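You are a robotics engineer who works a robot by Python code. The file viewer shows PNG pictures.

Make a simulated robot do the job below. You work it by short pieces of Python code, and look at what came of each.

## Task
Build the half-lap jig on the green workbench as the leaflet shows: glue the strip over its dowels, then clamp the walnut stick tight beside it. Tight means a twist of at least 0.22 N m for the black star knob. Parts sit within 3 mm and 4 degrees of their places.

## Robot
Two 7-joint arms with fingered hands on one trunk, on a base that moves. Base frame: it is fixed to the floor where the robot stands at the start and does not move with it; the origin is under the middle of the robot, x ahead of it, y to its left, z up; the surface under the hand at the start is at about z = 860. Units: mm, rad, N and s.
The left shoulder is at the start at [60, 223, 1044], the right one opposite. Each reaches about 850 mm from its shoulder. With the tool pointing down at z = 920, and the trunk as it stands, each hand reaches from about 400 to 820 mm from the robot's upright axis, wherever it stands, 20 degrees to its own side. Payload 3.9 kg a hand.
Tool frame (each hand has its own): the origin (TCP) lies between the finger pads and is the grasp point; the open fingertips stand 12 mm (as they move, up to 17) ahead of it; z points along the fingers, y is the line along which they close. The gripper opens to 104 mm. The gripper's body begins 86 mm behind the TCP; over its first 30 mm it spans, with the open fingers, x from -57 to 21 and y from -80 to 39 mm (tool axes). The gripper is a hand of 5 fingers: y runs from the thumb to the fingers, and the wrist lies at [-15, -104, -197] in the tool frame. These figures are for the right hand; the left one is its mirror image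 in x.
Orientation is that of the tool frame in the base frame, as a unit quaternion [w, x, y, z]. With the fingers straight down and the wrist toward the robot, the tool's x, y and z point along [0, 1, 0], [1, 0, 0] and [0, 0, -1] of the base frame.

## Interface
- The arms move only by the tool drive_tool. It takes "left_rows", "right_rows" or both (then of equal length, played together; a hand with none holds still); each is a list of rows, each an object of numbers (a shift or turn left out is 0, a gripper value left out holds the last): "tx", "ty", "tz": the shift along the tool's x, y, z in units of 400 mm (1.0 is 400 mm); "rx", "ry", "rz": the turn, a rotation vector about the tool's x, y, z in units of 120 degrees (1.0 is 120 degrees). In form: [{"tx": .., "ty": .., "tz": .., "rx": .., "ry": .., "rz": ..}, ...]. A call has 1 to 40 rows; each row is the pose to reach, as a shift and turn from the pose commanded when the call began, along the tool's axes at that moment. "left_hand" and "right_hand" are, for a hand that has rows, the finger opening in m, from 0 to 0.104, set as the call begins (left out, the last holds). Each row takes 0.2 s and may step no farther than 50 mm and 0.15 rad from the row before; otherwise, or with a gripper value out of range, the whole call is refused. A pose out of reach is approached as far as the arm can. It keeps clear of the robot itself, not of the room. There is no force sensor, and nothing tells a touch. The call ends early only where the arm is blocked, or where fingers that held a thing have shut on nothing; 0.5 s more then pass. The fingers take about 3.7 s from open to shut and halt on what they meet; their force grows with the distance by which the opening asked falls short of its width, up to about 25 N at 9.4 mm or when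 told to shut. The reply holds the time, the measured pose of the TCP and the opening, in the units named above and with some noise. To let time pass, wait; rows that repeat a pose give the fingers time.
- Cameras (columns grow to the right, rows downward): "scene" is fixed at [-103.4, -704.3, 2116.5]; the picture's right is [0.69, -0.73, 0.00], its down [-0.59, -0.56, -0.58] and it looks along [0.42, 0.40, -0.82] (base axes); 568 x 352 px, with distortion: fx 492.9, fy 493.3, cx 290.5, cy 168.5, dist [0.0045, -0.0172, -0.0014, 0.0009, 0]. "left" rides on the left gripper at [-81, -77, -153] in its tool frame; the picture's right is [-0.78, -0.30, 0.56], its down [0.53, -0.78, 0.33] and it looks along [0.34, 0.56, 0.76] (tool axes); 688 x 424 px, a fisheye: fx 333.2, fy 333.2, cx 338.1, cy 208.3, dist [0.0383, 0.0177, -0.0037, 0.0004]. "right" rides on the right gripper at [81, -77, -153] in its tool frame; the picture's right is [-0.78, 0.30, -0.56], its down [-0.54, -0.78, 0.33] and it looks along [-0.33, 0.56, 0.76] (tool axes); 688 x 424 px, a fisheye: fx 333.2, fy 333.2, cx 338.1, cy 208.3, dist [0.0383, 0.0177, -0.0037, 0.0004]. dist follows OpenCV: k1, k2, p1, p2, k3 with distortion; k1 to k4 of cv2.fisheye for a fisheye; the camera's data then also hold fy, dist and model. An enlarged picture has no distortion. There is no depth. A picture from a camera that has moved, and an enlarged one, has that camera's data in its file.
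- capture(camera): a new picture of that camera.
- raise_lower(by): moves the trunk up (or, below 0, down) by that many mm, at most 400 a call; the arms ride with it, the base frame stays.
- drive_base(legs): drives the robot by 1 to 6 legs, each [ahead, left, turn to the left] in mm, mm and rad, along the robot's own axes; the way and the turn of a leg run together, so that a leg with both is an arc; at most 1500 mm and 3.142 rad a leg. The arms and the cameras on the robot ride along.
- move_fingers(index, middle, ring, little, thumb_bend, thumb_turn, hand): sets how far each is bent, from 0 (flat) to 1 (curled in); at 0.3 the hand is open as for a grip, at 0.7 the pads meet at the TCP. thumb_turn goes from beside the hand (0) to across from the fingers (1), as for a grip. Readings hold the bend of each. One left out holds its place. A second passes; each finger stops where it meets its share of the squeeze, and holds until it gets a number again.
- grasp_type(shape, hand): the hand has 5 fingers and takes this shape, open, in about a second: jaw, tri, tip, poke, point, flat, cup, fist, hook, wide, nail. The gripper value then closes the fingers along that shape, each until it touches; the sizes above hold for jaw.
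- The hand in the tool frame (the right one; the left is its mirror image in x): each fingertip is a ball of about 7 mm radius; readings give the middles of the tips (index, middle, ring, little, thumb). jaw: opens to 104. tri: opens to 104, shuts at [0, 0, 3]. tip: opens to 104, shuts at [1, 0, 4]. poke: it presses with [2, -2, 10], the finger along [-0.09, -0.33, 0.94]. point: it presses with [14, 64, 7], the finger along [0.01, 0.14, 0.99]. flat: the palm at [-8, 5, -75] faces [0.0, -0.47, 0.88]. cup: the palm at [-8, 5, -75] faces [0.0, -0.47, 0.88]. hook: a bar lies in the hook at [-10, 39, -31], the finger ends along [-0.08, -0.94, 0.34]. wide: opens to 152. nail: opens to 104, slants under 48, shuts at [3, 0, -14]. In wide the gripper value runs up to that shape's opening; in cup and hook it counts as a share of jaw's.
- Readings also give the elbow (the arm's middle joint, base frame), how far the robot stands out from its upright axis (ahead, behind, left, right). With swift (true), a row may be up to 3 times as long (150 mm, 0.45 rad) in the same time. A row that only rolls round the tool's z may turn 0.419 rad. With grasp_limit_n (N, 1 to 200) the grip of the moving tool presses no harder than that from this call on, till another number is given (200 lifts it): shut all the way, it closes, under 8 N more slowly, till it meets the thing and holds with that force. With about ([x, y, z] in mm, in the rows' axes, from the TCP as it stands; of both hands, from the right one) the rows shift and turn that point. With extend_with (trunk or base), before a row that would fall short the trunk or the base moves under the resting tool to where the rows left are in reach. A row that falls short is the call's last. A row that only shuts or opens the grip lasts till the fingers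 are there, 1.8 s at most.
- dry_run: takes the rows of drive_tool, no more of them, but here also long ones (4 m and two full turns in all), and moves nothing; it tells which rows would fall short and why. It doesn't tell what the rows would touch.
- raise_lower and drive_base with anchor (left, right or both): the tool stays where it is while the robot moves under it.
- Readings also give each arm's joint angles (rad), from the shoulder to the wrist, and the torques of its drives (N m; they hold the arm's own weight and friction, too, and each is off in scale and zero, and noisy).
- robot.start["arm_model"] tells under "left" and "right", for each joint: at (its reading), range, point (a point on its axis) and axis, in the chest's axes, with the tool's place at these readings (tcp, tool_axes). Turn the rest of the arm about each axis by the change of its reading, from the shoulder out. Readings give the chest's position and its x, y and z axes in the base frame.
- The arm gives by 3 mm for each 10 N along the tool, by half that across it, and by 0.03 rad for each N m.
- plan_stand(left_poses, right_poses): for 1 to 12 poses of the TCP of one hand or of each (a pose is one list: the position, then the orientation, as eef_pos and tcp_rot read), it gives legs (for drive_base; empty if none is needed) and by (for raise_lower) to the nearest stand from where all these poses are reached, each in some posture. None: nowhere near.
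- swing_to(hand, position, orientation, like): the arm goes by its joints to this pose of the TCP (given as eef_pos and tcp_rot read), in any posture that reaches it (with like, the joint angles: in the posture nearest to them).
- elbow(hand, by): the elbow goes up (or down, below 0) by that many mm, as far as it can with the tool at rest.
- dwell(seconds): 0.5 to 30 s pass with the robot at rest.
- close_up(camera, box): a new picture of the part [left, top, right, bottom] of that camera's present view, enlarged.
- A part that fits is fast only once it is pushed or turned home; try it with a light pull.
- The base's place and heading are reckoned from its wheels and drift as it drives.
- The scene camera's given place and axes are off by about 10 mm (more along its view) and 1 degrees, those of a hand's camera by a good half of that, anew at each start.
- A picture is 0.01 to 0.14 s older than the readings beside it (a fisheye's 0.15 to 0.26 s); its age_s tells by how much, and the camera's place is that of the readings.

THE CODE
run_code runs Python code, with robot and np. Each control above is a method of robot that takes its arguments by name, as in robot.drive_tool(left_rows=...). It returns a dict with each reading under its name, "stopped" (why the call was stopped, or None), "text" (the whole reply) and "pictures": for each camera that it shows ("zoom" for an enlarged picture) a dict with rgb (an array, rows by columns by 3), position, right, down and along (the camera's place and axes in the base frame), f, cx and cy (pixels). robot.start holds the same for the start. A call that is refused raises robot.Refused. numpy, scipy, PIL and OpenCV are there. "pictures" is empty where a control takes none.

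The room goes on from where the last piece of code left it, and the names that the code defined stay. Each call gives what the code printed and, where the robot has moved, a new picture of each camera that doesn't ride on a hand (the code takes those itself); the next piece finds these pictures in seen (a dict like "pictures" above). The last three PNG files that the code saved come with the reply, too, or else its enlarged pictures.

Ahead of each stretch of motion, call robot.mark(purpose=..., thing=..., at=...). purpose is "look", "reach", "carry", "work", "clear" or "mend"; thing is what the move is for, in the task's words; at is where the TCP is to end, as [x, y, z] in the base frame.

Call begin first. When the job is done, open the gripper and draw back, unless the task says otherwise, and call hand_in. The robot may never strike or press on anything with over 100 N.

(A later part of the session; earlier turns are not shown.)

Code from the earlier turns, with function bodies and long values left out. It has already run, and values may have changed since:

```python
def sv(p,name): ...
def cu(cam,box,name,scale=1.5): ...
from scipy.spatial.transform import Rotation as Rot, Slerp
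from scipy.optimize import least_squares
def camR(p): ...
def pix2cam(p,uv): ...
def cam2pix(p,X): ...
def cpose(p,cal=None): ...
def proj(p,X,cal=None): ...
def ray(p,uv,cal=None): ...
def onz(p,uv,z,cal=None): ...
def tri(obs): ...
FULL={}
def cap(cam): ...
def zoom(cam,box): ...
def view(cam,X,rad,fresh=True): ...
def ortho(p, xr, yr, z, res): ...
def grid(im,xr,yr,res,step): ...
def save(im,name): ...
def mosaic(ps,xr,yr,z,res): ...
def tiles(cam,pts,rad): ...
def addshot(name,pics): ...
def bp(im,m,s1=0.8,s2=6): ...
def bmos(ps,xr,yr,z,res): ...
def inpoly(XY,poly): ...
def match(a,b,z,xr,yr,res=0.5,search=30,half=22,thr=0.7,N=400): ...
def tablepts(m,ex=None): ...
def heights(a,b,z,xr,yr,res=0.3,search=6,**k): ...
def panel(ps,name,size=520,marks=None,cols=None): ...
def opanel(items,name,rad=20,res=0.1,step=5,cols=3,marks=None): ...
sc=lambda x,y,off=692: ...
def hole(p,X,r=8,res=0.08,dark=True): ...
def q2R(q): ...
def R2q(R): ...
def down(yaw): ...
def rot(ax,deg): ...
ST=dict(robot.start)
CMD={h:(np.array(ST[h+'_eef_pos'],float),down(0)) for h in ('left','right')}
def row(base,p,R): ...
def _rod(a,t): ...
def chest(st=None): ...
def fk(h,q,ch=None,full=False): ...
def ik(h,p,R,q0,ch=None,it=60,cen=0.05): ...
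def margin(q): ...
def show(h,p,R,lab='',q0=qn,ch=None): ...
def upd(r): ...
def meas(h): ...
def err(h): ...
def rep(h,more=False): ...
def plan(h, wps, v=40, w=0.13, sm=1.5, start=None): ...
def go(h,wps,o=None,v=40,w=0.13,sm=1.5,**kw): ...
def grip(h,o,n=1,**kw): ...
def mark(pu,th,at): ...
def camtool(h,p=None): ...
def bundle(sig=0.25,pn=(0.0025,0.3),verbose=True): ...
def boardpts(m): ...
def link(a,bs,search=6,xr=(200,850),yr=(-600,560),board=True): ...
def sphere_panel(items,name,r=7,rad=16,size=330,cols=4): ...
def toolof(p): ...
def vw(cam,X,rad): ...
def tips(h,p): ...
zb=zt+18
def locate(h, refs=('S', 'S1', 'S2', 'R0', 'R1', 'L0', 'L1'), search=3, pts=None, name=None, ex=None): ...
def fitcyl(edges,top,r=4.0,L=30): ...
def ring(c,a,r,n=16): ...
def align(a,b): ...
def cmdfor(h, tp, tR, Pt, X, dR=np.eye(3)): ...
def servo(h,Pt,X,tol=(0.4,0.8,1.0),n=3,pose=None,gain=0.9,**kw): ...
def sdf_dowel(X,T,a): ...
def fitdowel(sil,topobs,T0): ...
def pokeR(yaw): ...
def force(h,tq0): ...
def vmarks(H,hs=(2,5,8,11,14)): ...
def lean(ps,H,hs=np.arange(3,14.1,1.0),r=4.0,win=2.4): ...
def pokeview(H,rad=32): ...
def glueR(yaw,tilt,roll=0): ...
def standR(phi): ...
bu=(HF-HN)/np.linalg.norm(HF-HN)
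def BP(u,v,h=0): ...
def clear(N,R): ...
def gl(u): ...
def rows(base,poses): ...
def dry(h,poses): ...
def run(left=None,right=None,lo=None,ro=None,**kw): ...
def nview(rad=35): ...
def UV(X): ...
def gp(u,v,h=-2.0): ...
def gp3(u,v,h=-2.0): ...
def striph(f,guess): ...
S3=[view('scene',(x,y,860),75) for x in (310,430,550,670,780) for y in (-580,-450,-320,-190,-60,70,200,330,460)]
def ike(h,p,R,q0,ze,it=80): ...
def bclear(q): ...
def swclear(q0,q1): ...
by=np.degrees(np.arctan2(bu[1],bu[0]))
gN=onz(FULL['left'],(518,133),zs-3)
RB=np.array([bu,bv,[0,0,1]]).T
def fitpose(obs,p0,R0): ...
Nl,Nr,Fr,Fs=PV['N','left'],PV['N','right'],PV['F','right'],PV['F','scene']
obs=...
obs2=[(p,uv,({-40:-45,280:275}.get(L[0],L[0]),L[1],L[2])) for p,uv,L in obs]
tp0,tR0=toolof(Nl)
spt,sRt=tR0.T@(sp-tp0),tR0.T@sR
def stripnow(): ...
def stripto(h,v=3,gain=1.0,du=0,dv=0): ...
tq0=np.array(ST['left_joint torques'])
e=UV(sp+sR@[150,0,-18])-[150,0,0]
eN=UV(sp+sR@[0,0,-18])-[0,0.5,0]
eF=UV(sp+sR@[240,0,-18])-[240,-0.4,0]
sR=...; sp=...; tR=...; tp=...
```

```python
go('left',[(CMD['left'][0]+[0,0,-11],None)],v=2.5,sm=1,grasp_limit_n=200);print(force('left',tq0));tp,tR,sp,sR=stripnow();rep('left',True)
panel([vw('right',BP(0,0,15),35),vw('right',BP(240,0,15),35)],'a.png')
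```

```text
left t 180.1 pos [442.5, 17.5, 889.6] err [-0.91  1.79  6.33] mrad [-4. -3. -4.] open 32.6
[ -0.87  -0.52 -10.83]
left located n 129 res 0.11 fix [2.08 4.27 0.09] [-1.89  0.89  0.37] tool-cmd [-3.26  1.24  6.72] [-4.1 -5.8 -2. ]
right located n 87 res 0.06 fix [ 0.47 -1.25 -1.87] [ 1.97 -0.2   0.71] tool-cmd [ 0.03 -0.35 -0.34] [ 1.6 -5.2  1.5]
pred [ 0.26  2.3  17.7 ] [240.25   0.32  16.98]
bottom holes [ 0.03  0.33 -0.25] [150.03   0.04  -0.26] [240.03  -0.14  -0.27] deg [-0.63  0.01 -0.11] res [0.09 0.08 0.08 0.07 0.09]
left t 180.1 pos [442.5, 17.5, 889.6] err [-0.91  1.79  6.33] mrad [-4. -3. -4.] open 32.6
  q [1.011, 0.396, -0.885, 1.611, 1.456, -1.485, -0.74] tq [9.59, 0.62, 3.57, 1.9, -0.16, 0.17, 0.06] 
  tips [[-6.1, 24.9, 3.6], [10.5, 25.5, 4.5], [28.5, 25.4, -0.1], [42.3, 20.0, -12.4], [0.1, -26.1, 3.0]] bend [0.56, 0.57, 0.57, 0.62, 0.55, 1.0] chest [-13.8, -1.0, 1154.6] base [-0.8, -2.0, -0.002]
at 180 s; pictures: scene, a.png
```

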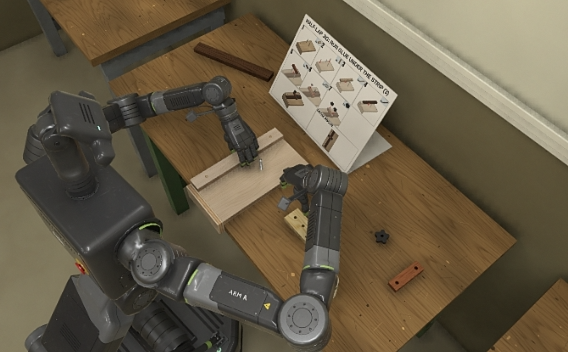

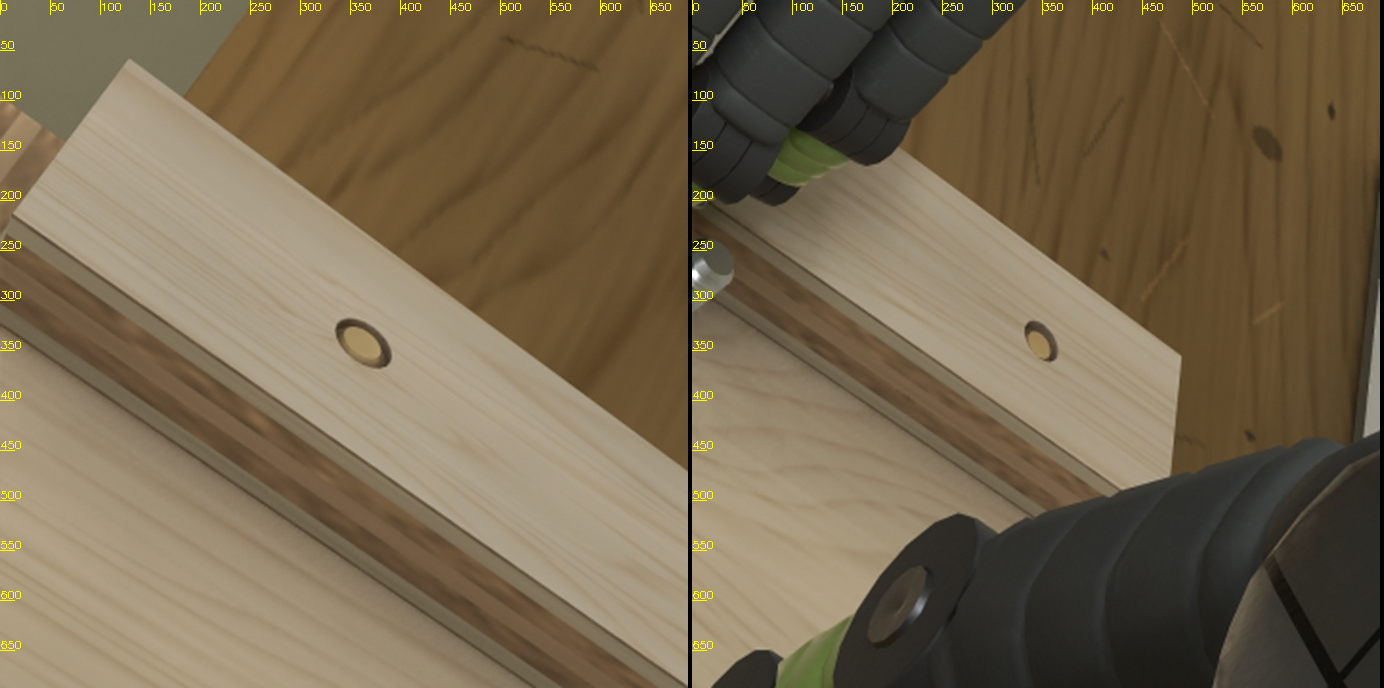

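```python
pdown=CMD['left'][0].copy()
go('left',[(pdown+[0,0,7.5],None)],v=3,sm=1);print(force('left',tq0));tp,tR,sp,sR=stripnow()
panel([vw('right',BP(0,0,15),35),vw('right',BP(240,0,15),35)],'a.png')
```

```text
left t 181.2 pos [441.8, 17.1, 889.9] err [-1.61  1.39 -0.87] mrad [-1.  0. -4.] open 32.5
[0.35 0.37 2.91]
left located n 107 res 0.14 fix [-0.19 -0.32  0.77] [-1.83  0.13  0.65] tool-cmd [-3.21  1.13 -0.43] [-0.9 -2.  -2.5]
right located n 104 res 0.07 fix [ 0.49 -1.19 -1.85] [ 1.9  -0.34  0.56] tool-cmd [ 0.66 -0.48 -0.66] [ 1.6 -4.5  1.5]
pred [ 0.34  2.25 18.54] [240.33   0.15  16.81]
bottom holes [ 0.03  0.24 -0.11] [150.03   0.04  -0.22] [240.03  -0.07  -0.29] deg [-0.49  0.04 -0.07] res [0.03 0.09 0.1  0.08 0.1 ]
at 181 s; pictures: scene, a.png
```

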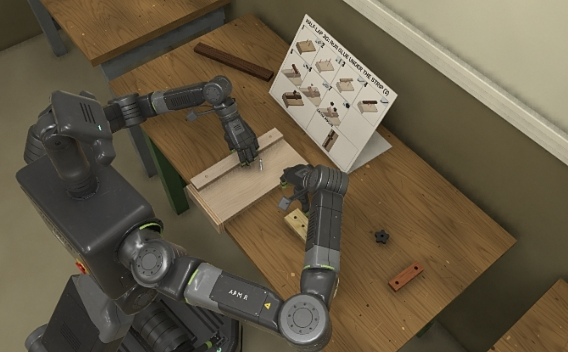

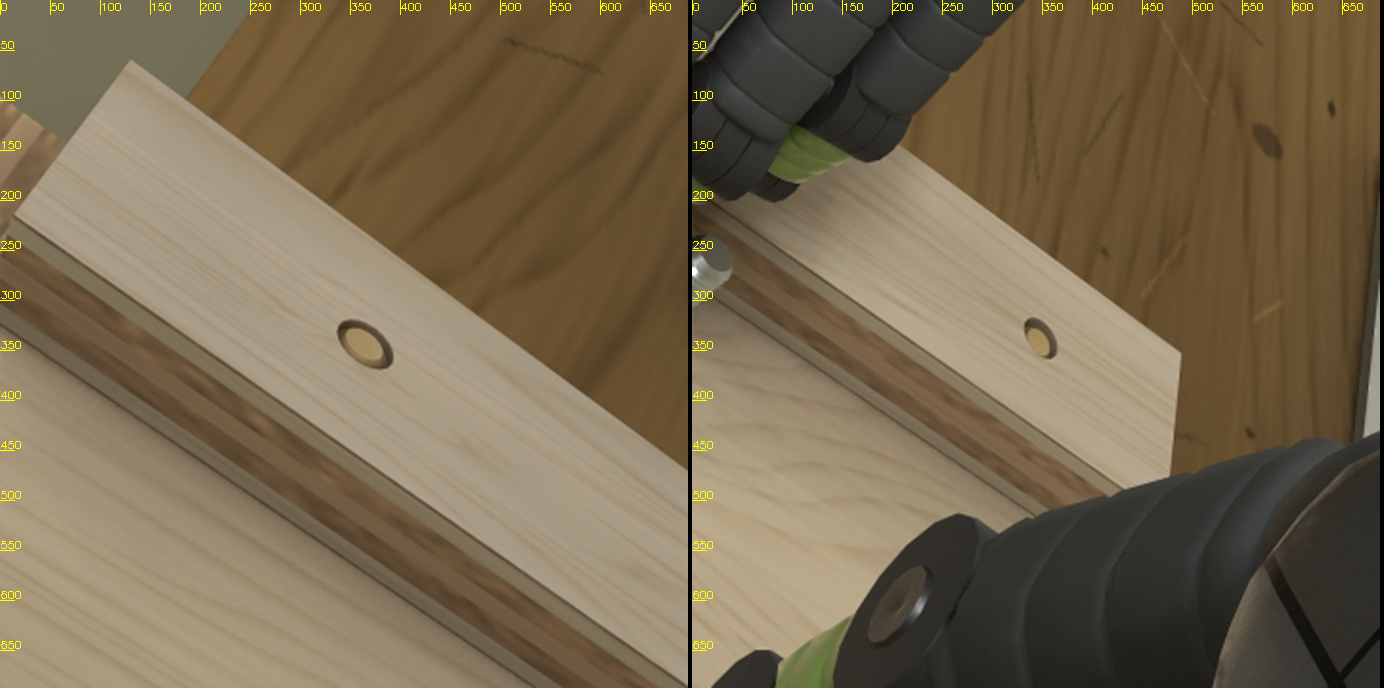

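```python
def simpath(h,poses,cen=0.0):
    q=np.array(ST[h+'_joint angles']);o=[];el=[]
    for p,R in poses:
        q,e=ik(h,p,R,q,it=12,cen=cen);el.append(fk(h,q,full=True)[2][3])
        if h=='right': o.append(bclear(q))
    el=np.array(el);print('elbow z',el[:,2].min().round(),'end',el[-1].round(),'m %.2f'%margin(q),{k:round(min(x[k] for x in o)) for k in o[0]} if o else '');return min(min(x.values()) for x in o) if o else 99
Rr=down(by+90);Rl=down(by-90);offL=np.array([-3.0,1.2,1.3])
pN=BP(-3,0,18+11)-offL;pF=BP(235,0,18+11)
mark('work','strip',pN)
run(left=[(pdown+[0,0,6],CMD['left'][1])]*3,lo=52)
p=CMD['left'][0]
pl=plan('left',[(p+[-2,0,26],Rl,13),(pN+[20,-2,22],Rl)],v=25)
pr=plan('right',[(np.array([480,-130,1000]),Rr)],v=25);simpath('right',pr)
run(left=pl,right=pr,ro=12);print(ST['right_elbow']);rep('left')
pl=plan('left',[(pN+[0,0,5],Rl)],v=4);pr=plan('right',[(pF+[-8,-20,60],Rr),(pF+[0,0,5],Rr,18)],v=35)
if simpath('right',pr)>25:
    run(left=pl,right=pr,lo=12);rep('left',True);rep('right',True);print(ST['right_elbow'])
    tqL,tqR=np.array(ST['left_joint torques']),np.array(ST['right_joint torques'])
panel([vw('scene',BP(120,0,30),130)],'a.png')
```

```text
elbow z 1193.0 end [ 261. -444. 1209.] m 0.70 {'hand': 139, 'wrist': 169, 'fore': 156, 'upper': 156, 'cam': 197, 'elbow': 144}
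[262.3, -447.4, 1210.0]
left t 185.3 pos [344.4, 31.6, 928.4] err [-2.43  1.29  0.64] mrad [ 6.  4. -1.] open 52.3
elbow z 1160.0 end [ 343. -307. 1160.] m 0.71 {'hand': 283, 'wrist': 288, 'fore': 158, 'upper': 151, 'cam': 289, 'elbow': 135}
left t 188.1 pos [323.4, 34.9, 912.6] err [-3.43  2.59  1.84] mrad [4. 4. 1.] open 12.1
  q [0.895, 0.56, -0.864, 2.133, 1.414, -1.487, -0.4] tq [10.79, -0.09, 6.05, 2.49, 0.24, 0.75, 0.0] 
  tips [[-6.2, 12.8, 3.9], [11.3, 13.2, 4.2], [28.0, 13.2, -0.6], [43.2, 16.2, -13.1], [0.5, -13.5, 2.5]] bend [0.65, 0.65, 0.65, 0.65, 0.66, 1.0] chest [-11.4, -0.4, 1155.2] base [-0.8, -2.0, -0.002]
right t 188.1 pos [559.9, 3.8, 912.5] err [0.06 0.99 0.44] mrad [ 4.  4. -1.] open 11.6
  q [1.656, 0.325, -1.772, 1.161, 2.135, -0.908, -0.812] tq [23.4, -0.4, 9.27, -0.79, 0.43, 0.55, -0.05] 
  tips [[6.1, 13.5, 4.3], [-11.3, 12.8, 4.0], [-27.4, 13.5, 0.0], [-41.6, 15.7, -12.4], [0.6, -13.8, 2.9]] bend [0.65, 0.66, 0.65, 0.66, 0.65, 1.0] chest [-11.4, -0.4, 1155.2] base [-0.8, -2.0, -0.002]
[345.0, -311.0, 1157.3]
at 188 s; pictures: scene, a.png
```

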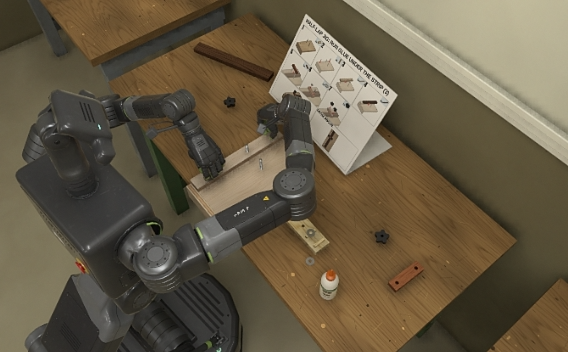

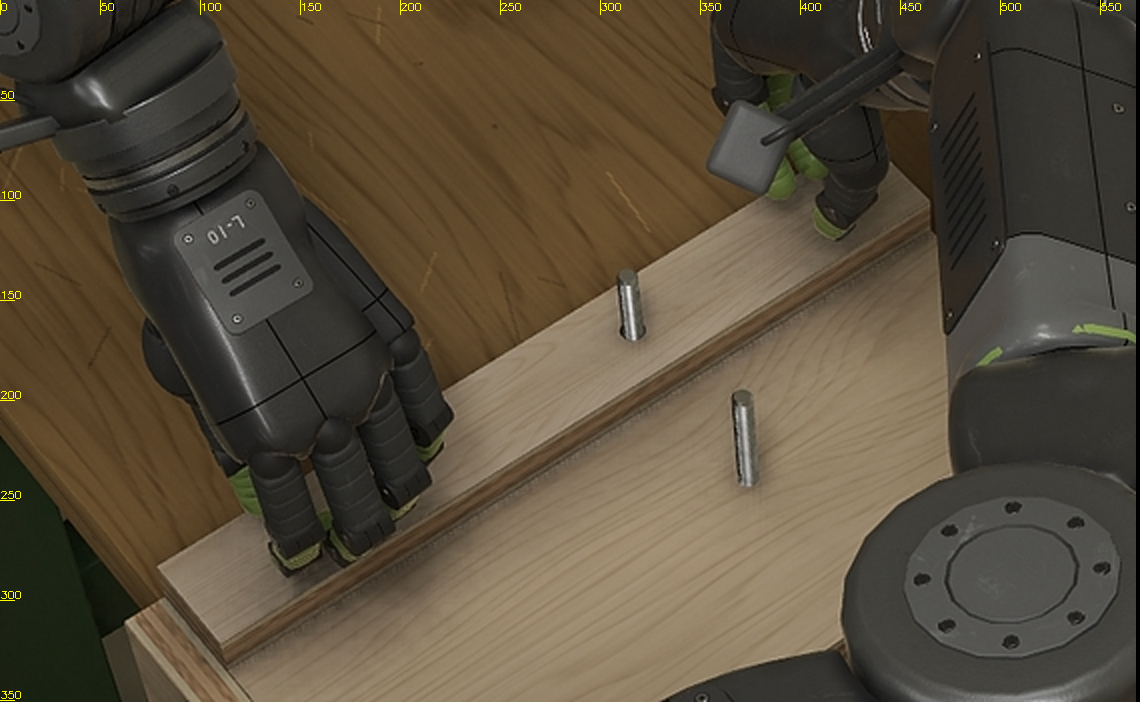

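```python
pl=plan('left',[(pN+[0,0,-11],Rl)],v=16/5,sm=1);pr=plan('right',[(pF+[0,0,-15],Rr)],v=20/5,sm=1)
run(left=pl,right=pr);rep('left');rep('right');print(force('left',tqL),force('right',tqR))
upd(robot.dwell(seconds=2.5));print(force('left',tqL),force('right',tqR))
pw=[view('scene',X,45) for X in ([770,205,870],[690,512,870])]
opanel([(pw[0],[768,208,zb]),(pw[1],[690,510,zb])],'a.png',rad=36,res=0.15,step=10)
```

```text
left t 189.5 pos [323.9, 34.0, 908.1] err [-2.93  1.69 13.34] mrad [ 3. -8.  1.] open 13.1
right t 189.5 pos [560.5, 5.6, 909.3] err [ 0.66  2.79 17.24] mrad [ 6. -6. -3.] open 12.5
[ -0.87  -3.61 -25.18] [  1.54   3.54 -29.1 ]
[ -1.94  -3.38 -24.1 ] [  2.69   4.99 -30.19]
at 192 s; pictures: scene, a.png
```

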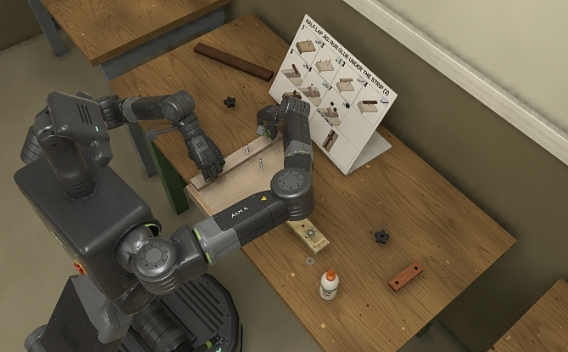

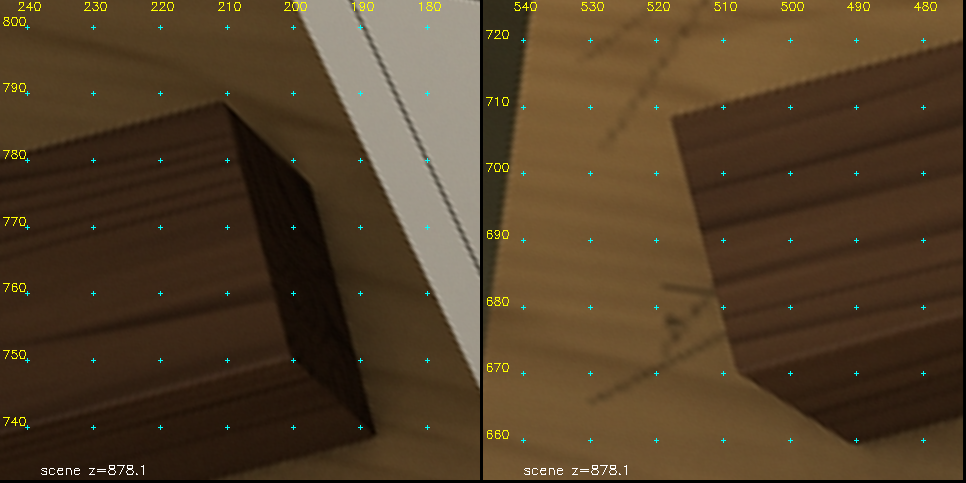

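```python
WC=np.array([729.3,359.2,zb]);Rw=down(14.6);pG=WC-Rw@[2.5,0,0]+[0,0,-0.8]
pl=plan('left',[(pN+[0,5,40],Rl,20),(np.array([470,170,990]),down(-60)),(pG+[-25,-15,70],Rw),(pG+[0,0,24]-offL,Rw,20)])
pW=np.array([440,-225,1000.]);RW=down(78)
pr=plan('right',[(pF+[-3,-8,60],Rr,20),(pW,RW)])
d=dry('left',[pl[i] for i in (3,8,12,len(pl)-4,len(pl)-1)]+[(pG,Rw)]);print(d)
if d.startswith('every') and simpath('right',pr)>25:
    mark('reach','walnut stick',pG)
    run(left=pl,right=pr,lo=58,ro=48);rep('left',True);rep('right');print(ST['right_elbow'])
    addshot('S3',S3)
    tp,tR=locate('left',refs=('S2','S3','L0','L1'),search=7)
    pw=[vw('left',[770,205,878],45),vw('scene',[770,205,870],45),vw('scene',[690,512,870],45)]
    opanel([(pw[0],[768,208,zb]),(pw[1],[768,208,zb]),(pw[2],[690,510,zb])],'a.png',rad=30,res=0.15,step=10)
    save(FULL['left']['rgb'],'b.png')
```

```text
every row is in reach
elbow z 1153.0 end [ 185. -504. 1199.] m 0.71 {'hand': 171, 'wrist': 194, 'fore': 147, 'upper': 151, 'cam': 202, 'elbow': 133}
left t 197.6 pos [731.7, 357.6, 901.7] err [-1.23  2.02  1.74] mrad [ 4.  2. -7.] open 58.9
  q [1.319, 0.408, -0.742, 0.613, 0.639, -1.082, 0.316] tq [18.42, 1.08, 3.64, 4.48, -0.27, 0.8, 0.02] 
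  tips [[-5.7, 37.2, 4.1], [11.5, 36.7, 3.9], [27.7, 35.7, -0.1], [42.9, 39.0, -11.0], [0.4, -37.0, 2.1]] bend [0.48, 0.48, 0.48, 0.48, 0.47, 1.0] chest [-12.0, -1.1, 1154.1] base [-0.8, -2.0, -0.002]
right t 197.6 pos [439.7, -224.3, 1002.0] err [-0.3  0.7  2. ] mrad [-2.  2.  1.] open 49.3
[185.1, -506.3, 1196.0]
left located n 21 res 0.17 fix [ 0.18 -0.43 -0.75] [ 1.45 -0.35  0.26] tool-cmd [-0.4   1.09  0.97] [ 5.7  0.8 -4.1]
at 198 s; pictures: scene, a.png, b.png
```

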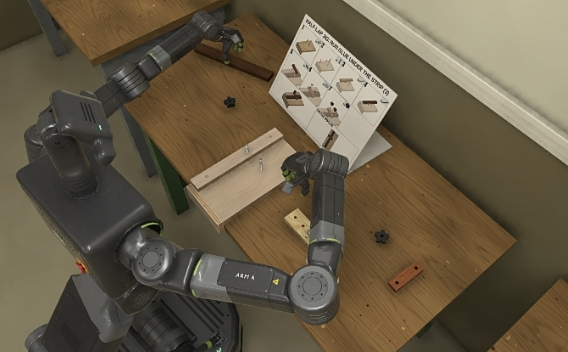

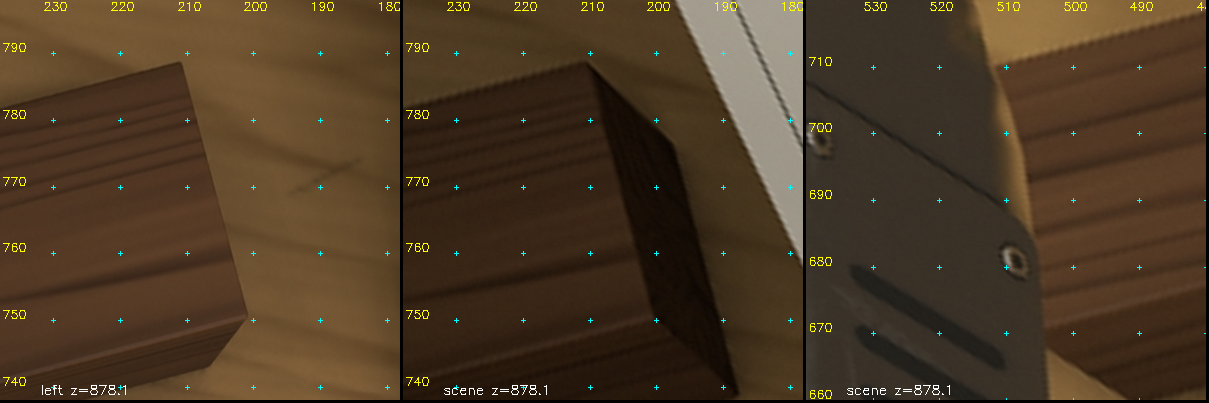

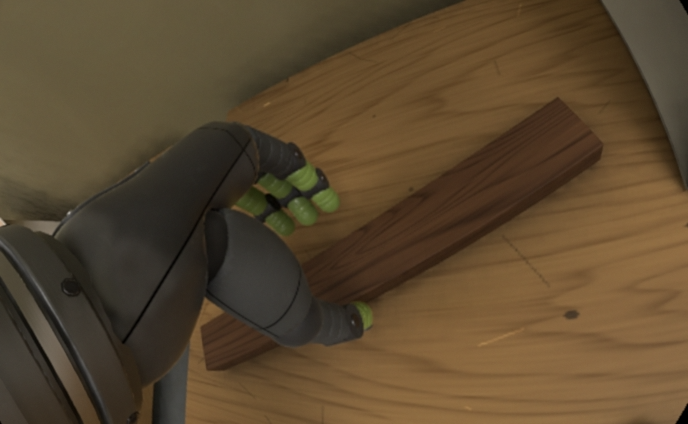

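```python
off=tp-CMD['left'][0];pG[2]=zb-1.6
go('left',[(pG-off,Rw)],v=12,sm=1,o=52,grasp_limit_n=18)
upd(robot.move_fingers(hand='left',index=0.7,middle=0.7,thumb_bend=0.7,ring=0.27,little=0.27));rep('left',True)
tp,tR=locate('left',refs=('S2','S3','L0','L1'),search=7);print(tp-WC)
panel([vw('left',tp,45),vw('scene',tp,40)],'a.png')
```

```text
left t 198.9 pos [729.0, 359.0, 876.3] err [-1.33  3.31  0.81] mrad [ 4.  2. -7.] open 51.7
left t 200.1 pos [729.8, 358.4, 877.9] err [-0.53  2.71  2.41] mrad [ 5. -4. -4.] open 35.6
  q [1.281, 0.405, -0.74, 0.604, 0.632, -1.037, 0.323] tq [16.87, 0.76, 3.03, 3.42, -0.33, 0.73, -0.01] 
  tips [[-8.2, 29.4, 7.3], [12.8, 30.9, 9.4], [28.4, 61.3, -1.3], [42.6, 55.9, -18.8], [-0.7, -20.8, 5.0]] bend [0.49, 0.49, 0.29, 0.32, 0.67, 1.0] chest [-12.4, -1.6, 1153.3] base [-0.8, -2.0, -0.002]
left located n 22 res 0.11 fix [-0.13 -0.1  -1.25] [ 0.98 -0.01  0.08] tool-cmd [-0.22  1.07  2.33] [ 5.5 -3.7 -5.7]
[ 0.81 -2.44 -0.24]
at 200 s; pictures: scene, a.png
```

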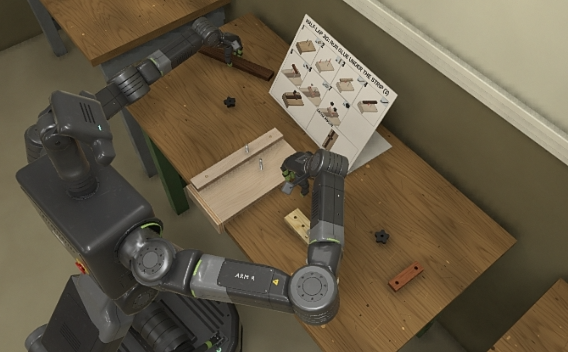

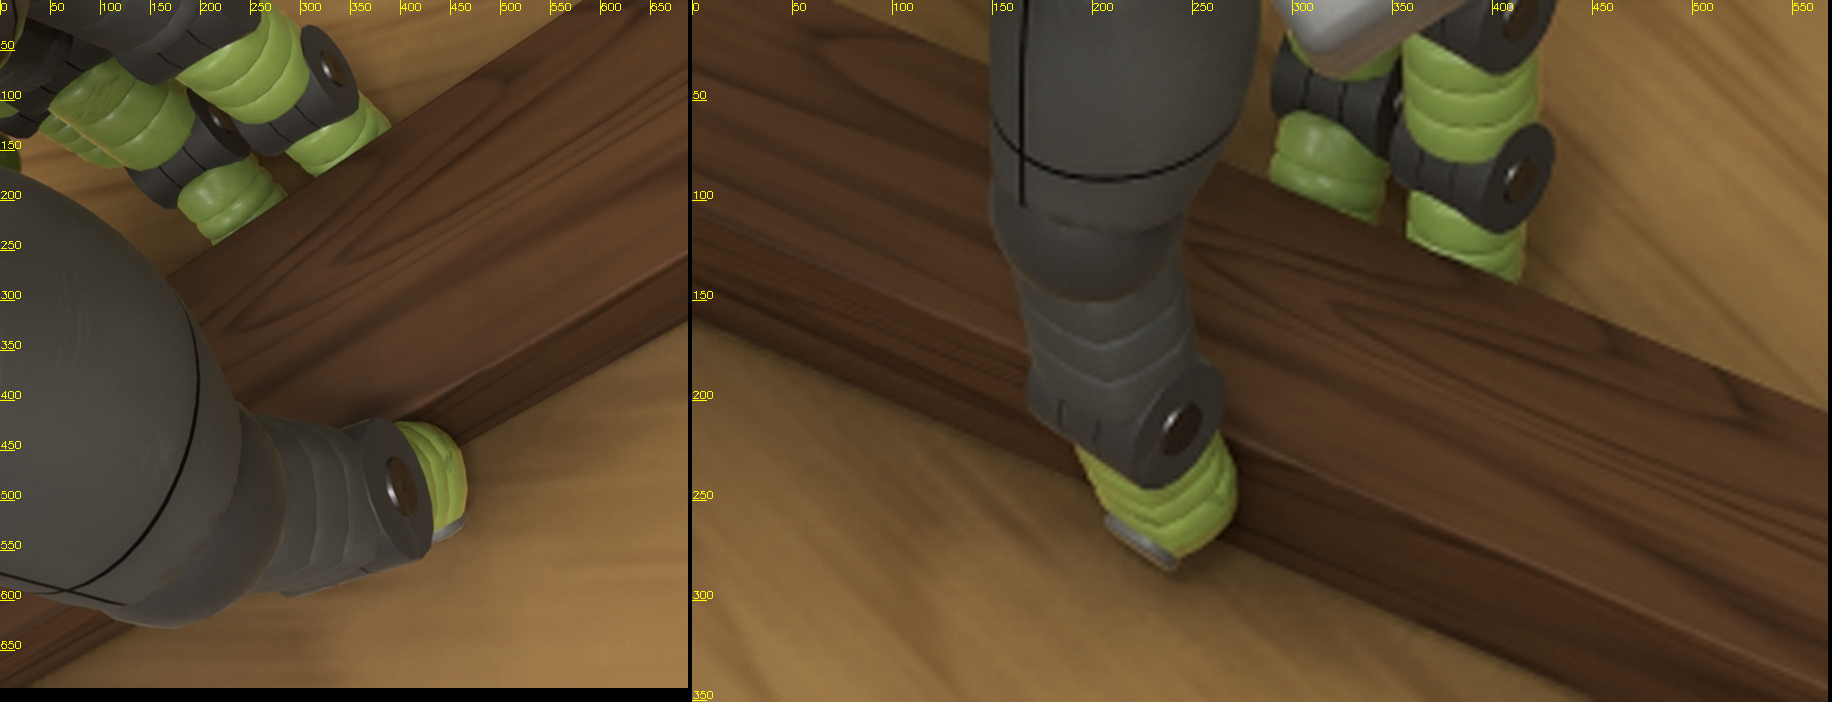

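```python
WT=np.array([2.5,4.6,-0.3]);p=CMD['left'][0]
ph=BP(114,-43,18+68)-Rl@WT-offL
mark('carry','walnut stick',BP(114,-43,30)-Rl@WT)
p1=plan('left',[(p+[-5,0,25],Rw,12),(p+[-40,5,70],down(5),25)])
f0=cap('left');run(left=p1);f1=cap('left');rep('left',True)
save(np.hstack([f0['rgb'],f1['rgb']]),'a.png')
```

```text
left t 201.9 pos [689.9, 363.6, 946.0] err [-0.43  2.91  0.51] mrad [ 4.  2. -1.] open 35.6
  q [1.253, 0.597, -0.721, 0.981, 0.785, -1.25, 0.237] tq [18.41, 1.52, 5.58, 3.84, -0.21, 0.91, 0.04] 
  tips [[-8.2, 29.4, 7.3], [13.5, 31.3, 10.4], [28.4, 61.3, -1.3], [42.6, 55.9, -18.8], [0.9, -20.2, 5.2]] bend [0.5, 0.49, 0.29, 0.32, 0.67, 1.0] chest [-11.8, -0.2, 1154.8] base [-0.8, -2.0, -0.002]
at 202 s; pictures: scene, a.png
```

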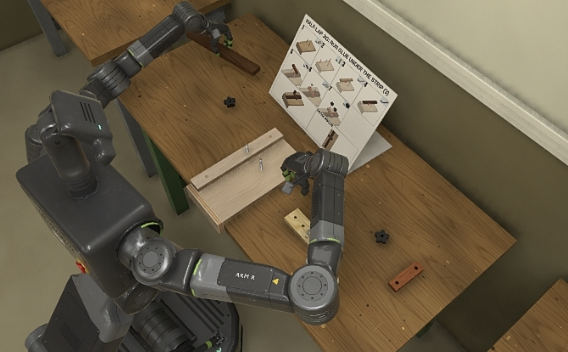

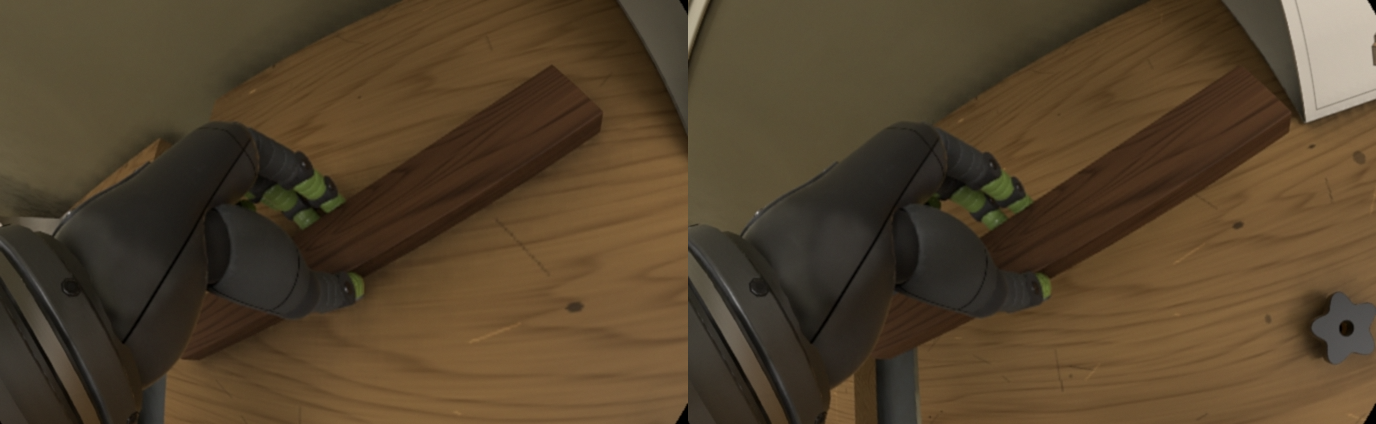

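```python
go('left',[(np.array([560,320,975]),down(-40)),(np.array([470,150,980]),down(-85)),(ph+[0,10,8],Rl),(ph,Rl,15)],v=38,w=0.11);rep('left',True)
tp,tR=locate('left',search=7);locate('right',search=6)
def wcorn(c,R): return [c+R@[a,b,h] for a in (-159.5,159.5) for b in (-20,20) for h in (0,-18)]
wc=tp+tR@WT
PV={(n,c):vw(c,wc+s*150*bu+[0,0,-8],36 if c!='scene' else 30) for n,s,cs in (('N',-1,('left','right','scene')),('F',1,('scene','right'))) for c in cs}
panel([PV['N','left'],PV['N','scene']],'a.png',marks=wcorn(wc,RB))
panel([PV['F','right'],PV['F','scene']],'b.png',marks=wcorn(wc,RB))
```

```text
left t 206.5 pos [436.0, -19.4, 962.1] err [ 0.58  1.14 -0.36] mrad [-2.  2. -1.] open 35.6
left t 206.5 pos [436.0, -19.4, 962.1] err [ 0.58  1.14 -0.36] mrad [-2.  2. -1.] open 35.6
  q [1.143, 0.298, -0.862, 1.649, 1.456, -1.56, -0.555] tq [14.48, -2.2, 6.68, 2.53, 0.36, 0.95, -0.02] 
  tips [[-8.2, 29.4, 7.3], [13.5, 31.3, 10.4], [28.4, 61.3, -1.3], [42.6, 55.9, -18.8], [0.9, -20.2, 5.2]] bend [0.5, 0.49, 0.29, 0.32, 0.67, 1.0] chest [-12.7, -1.6, 1152.9] base [-0.8, -2.0, -0.002]
left located n 143 res 0.11 fix [ 3.84  1.2  -0.19] [-1.18  1.08 -0.54] tool-cmd [-1.81 -0.02  0.03] [-1.1 -2.  -1.4]
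right located n 98 res 0.08 fix [-0.34 -0.1  -0.64] [ 0.27  0.43 -0.61] tool-cmd [-0.01 -0.49  0.16] [ 0.5 -1.4  0.8]
at 207 s; pictures: scene, a.png, b.png
```

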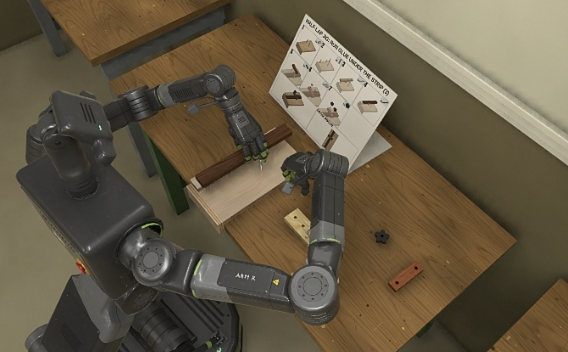

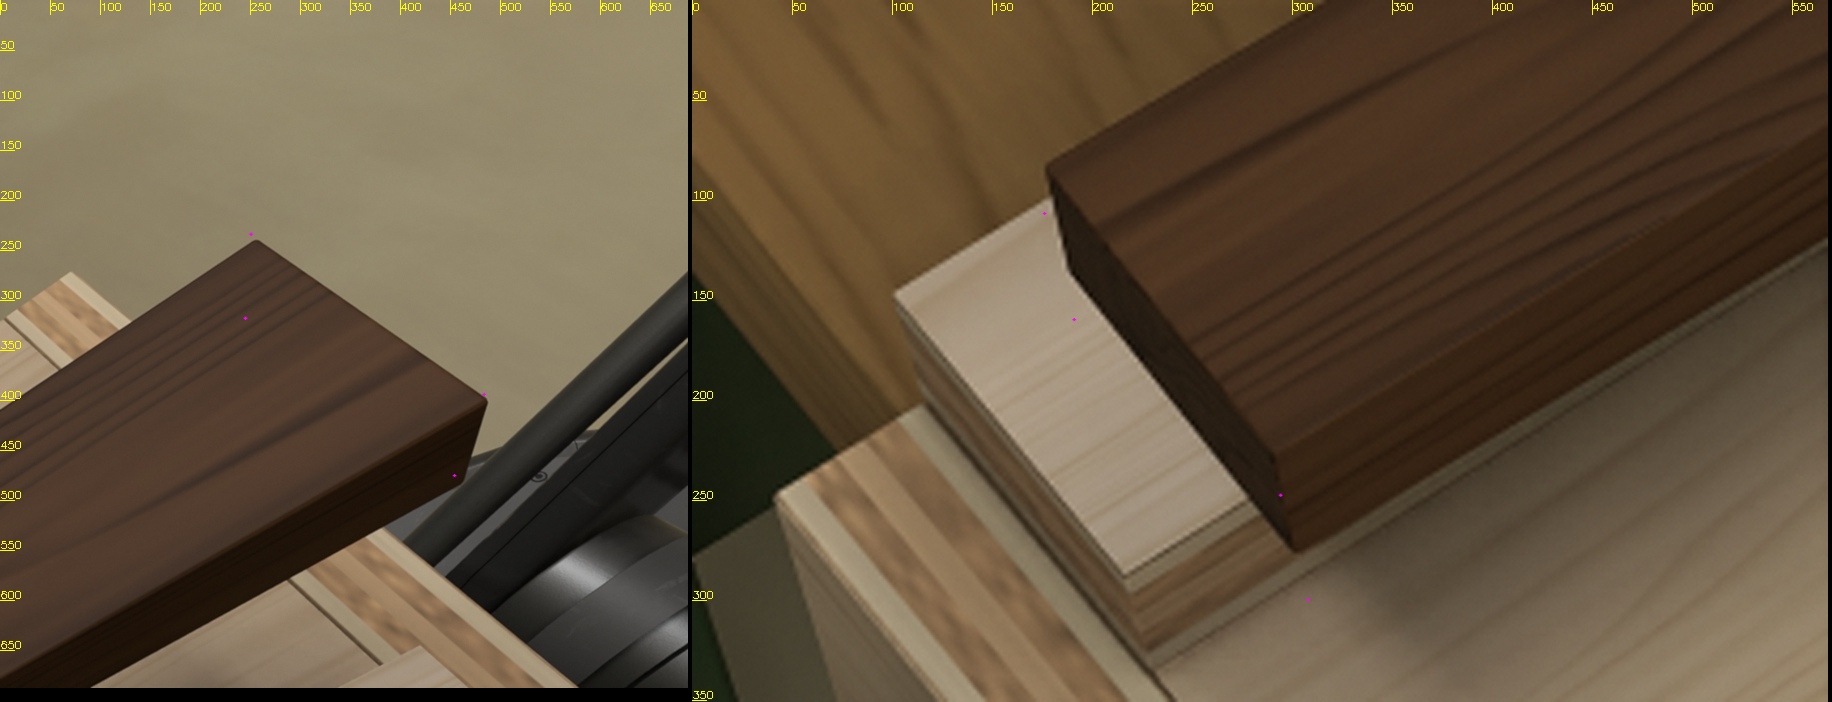

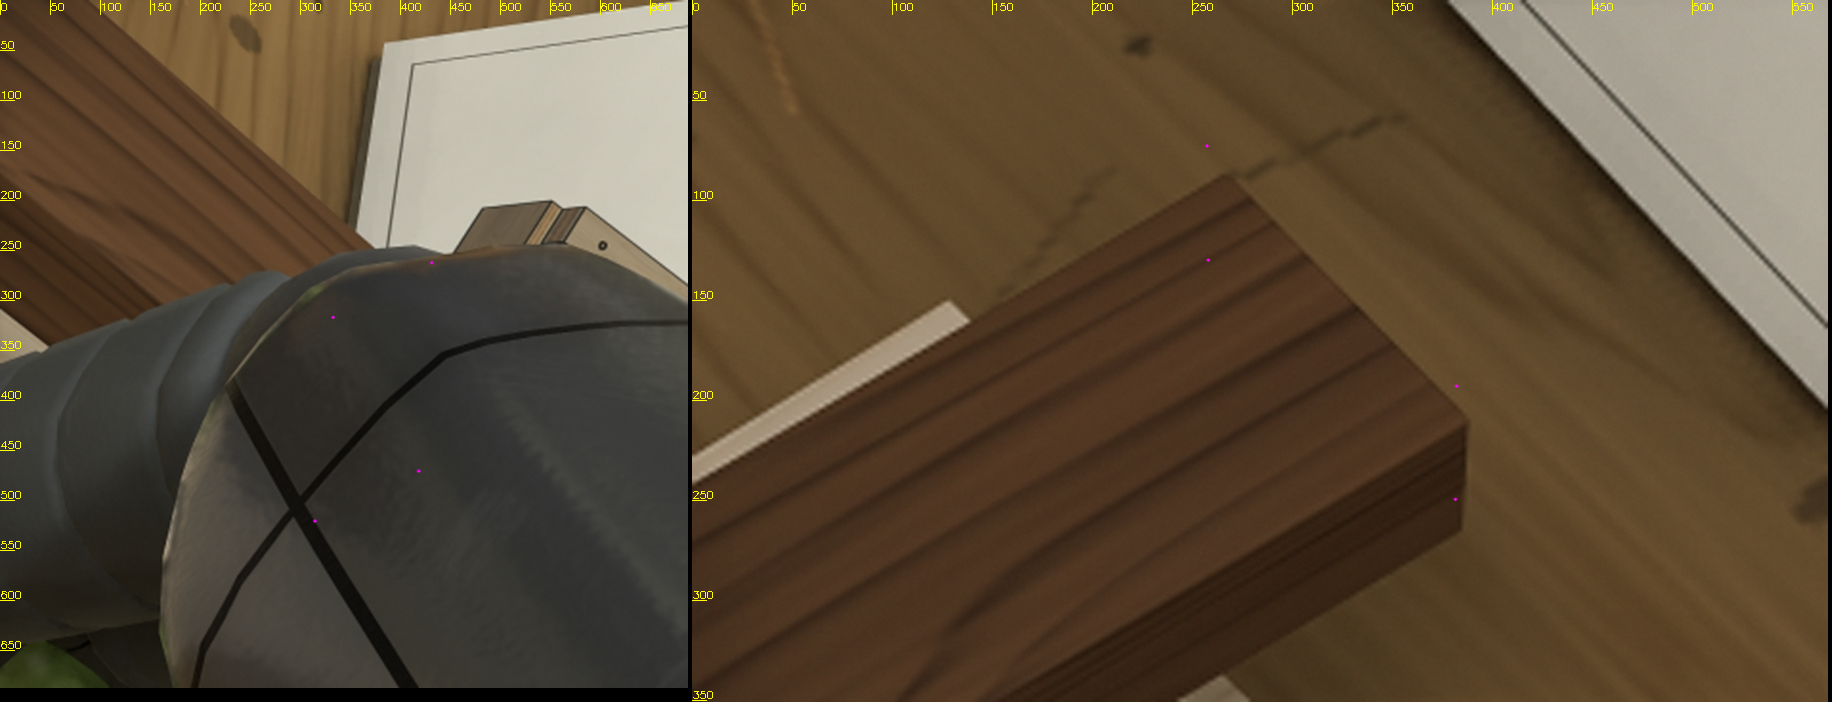

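```python
def fitpose2(obs,lines,p0,R0):
    def f(x):
        R=Rot.from_rotvec(x[3:]).as_matrix()@R0;out=[]
        for p,uv,L in obs:
            o,d=ray(p,uv);out+=list(np.cross(d[0],p0+x[:3]+R@np.array(L,float)-o))
        for p,uv,L in lines:
            o,d=ray(p,uv);n=np.cross(d[0],R[:,0]);out.append(n@(p0+x[:3]+R@np.array(L,float)-o)/np.linalg.norm(n))
        return out
    s=least_squares(f,np.zeros(6),x_scale=[1,1,1,.01,.01,.01],loss='soft_l1',f_scale=0.3);n=3*len(obs);print('res',np.linalg.norm(s.fun[:n].reshape(-1,3),axis=1),s.fun[n:])
    return p0+s.x[:3],Rot.from_rotvec(s.x[3:]).as_matrix()@R0
Nl,Ns,Fr,Fs=PV['N','left'],PV['N','scene'],PV['F','right'],PV['F','scene'];Lh=159.7
obs=[(Nl,(256.5,238.5),(-Lh,-20,0)),(Nl,(489,400),(-Lh,20,0)),(Nl,(463,483),(-Lh,20,-18)),(Ns,sc(1043,164),(-Lh,20,0)),(Ns,sc(1068,270),(-Lh,20,-18)),(Ns,sc(1273,449),(-Lh,-20,0)),(Ns,sc(1296,555),(-Lh,-20,-18)),(Fs,sc(1227,172),(Lh,20,0)),(Fs,sc(1468,418),(Lh,-20,0)),(Fs,sc(1462,530),(Lh,-20,-18))]
lines=[(Fr,(88,0),(0,20,0)),(Fr,(374,247),(0,20,0)),(Fr,(24,327.5),(0,-20,-18)),(Nl,(0,409),(0,-20,0)),(Nl,(88,687),(0,20,-18))]
wc,wR=fitpose2(obs,lines,wc,RB);print(UV(wc),np.degrees(Rot.from_matrix(RB.T@wR).as_rotvec()))
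print('strip near corners',UV(onz(Ns,sc(894,293),zb+18)),UV(onz(Ns,sc(1124,576),zb+18)),'far left',UV(onz(Fs,sc(948,300),zb+18)))
wct,wRt=tR.T@(wc-tp),tR.T@wR
print('thumb in stick frame',wRt.T@(np.array(ST['left_fingertips'][4])-wct))
```

```text
res [0.48 0.13 0.27 0.22 0.34 0.24 0.12 0.46 0.59 0.49] [ 0.28  0.52  0.26 -0.01 -0.73]
[117.22 -42.91  83.68] [ 1.09  1.47 -0.55]
strip near corners [-44.67  21.42  18.  ] [-45.   -20.52  18.  ] far left [274.78  20.67  18.  ]
thumb in stick frame [-3.55 23.53 -5.01]
at 207 s; pictures: none, as the robot has not moved
```

```python
tq0=np.array(ST['left_joint torques'])
p,Rn=cmdfor('left',tp,tR,wct,BP(115,-42.5,40),RB@wR.T)
go('left',[(np.r_[p[:2],CMD['left'][0][2]-8],Rn,8),(p,Rn)],v=10,w=0.02,sm=1);print(force('left',tq0))
def walview(zoff=0):
    global tp,tR,wc,wR,PV
    tp,tR=locate('left',search=7);locate('right',search=6);wc,wR=tp+tR@wct,tR@wRt;print(UV(wc),np.degrees(Rot.from_matrix(RB.T@wR).as_rotvec()))
    PV={(n,c):vw(c,wc+s*150*bu+[0,0,-8],36 if c!='scene' else 30) for n,s,cs in (('N',-1,('left','right','scene')),('F',1,('scene','right'))) for c in cs}
    panel([PV['N','left'],PV['N','scene']],'a.png',marks=wcorn(wc,wR))
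    panel([PV['F','right'],PV['F','scene']],'b.png',marks=wcorn(wc,wR))
walview()
```

```text
left t 208.4 pos [432.2, -19.1, 920.5] err [-1.02  0.77  1.9 ] mrad [-3.  1. -2.] open 35.6
[-0.1  -0.23 -0.48]
left located n 72 res 0.09 fix [ 0.49  2.05 -0.34] [-2.79  1.15  0.49] tool-cmd [-3.05  0.08  1.05] [-3.5 -1.7 -1.8]
right located n 107 res 0.07 fix [ 0.12 -0.06 -0.18] [ 0.33  0.44 -0.42] tool-cmd [ 0.05 -0.77  0.15] [ 1.3 -1.1  0.8]
[113.76 -42.57  41.03] [-0.14 -0.   -0.03]
at 208 s; pictures: scene, a.png, b.png
```

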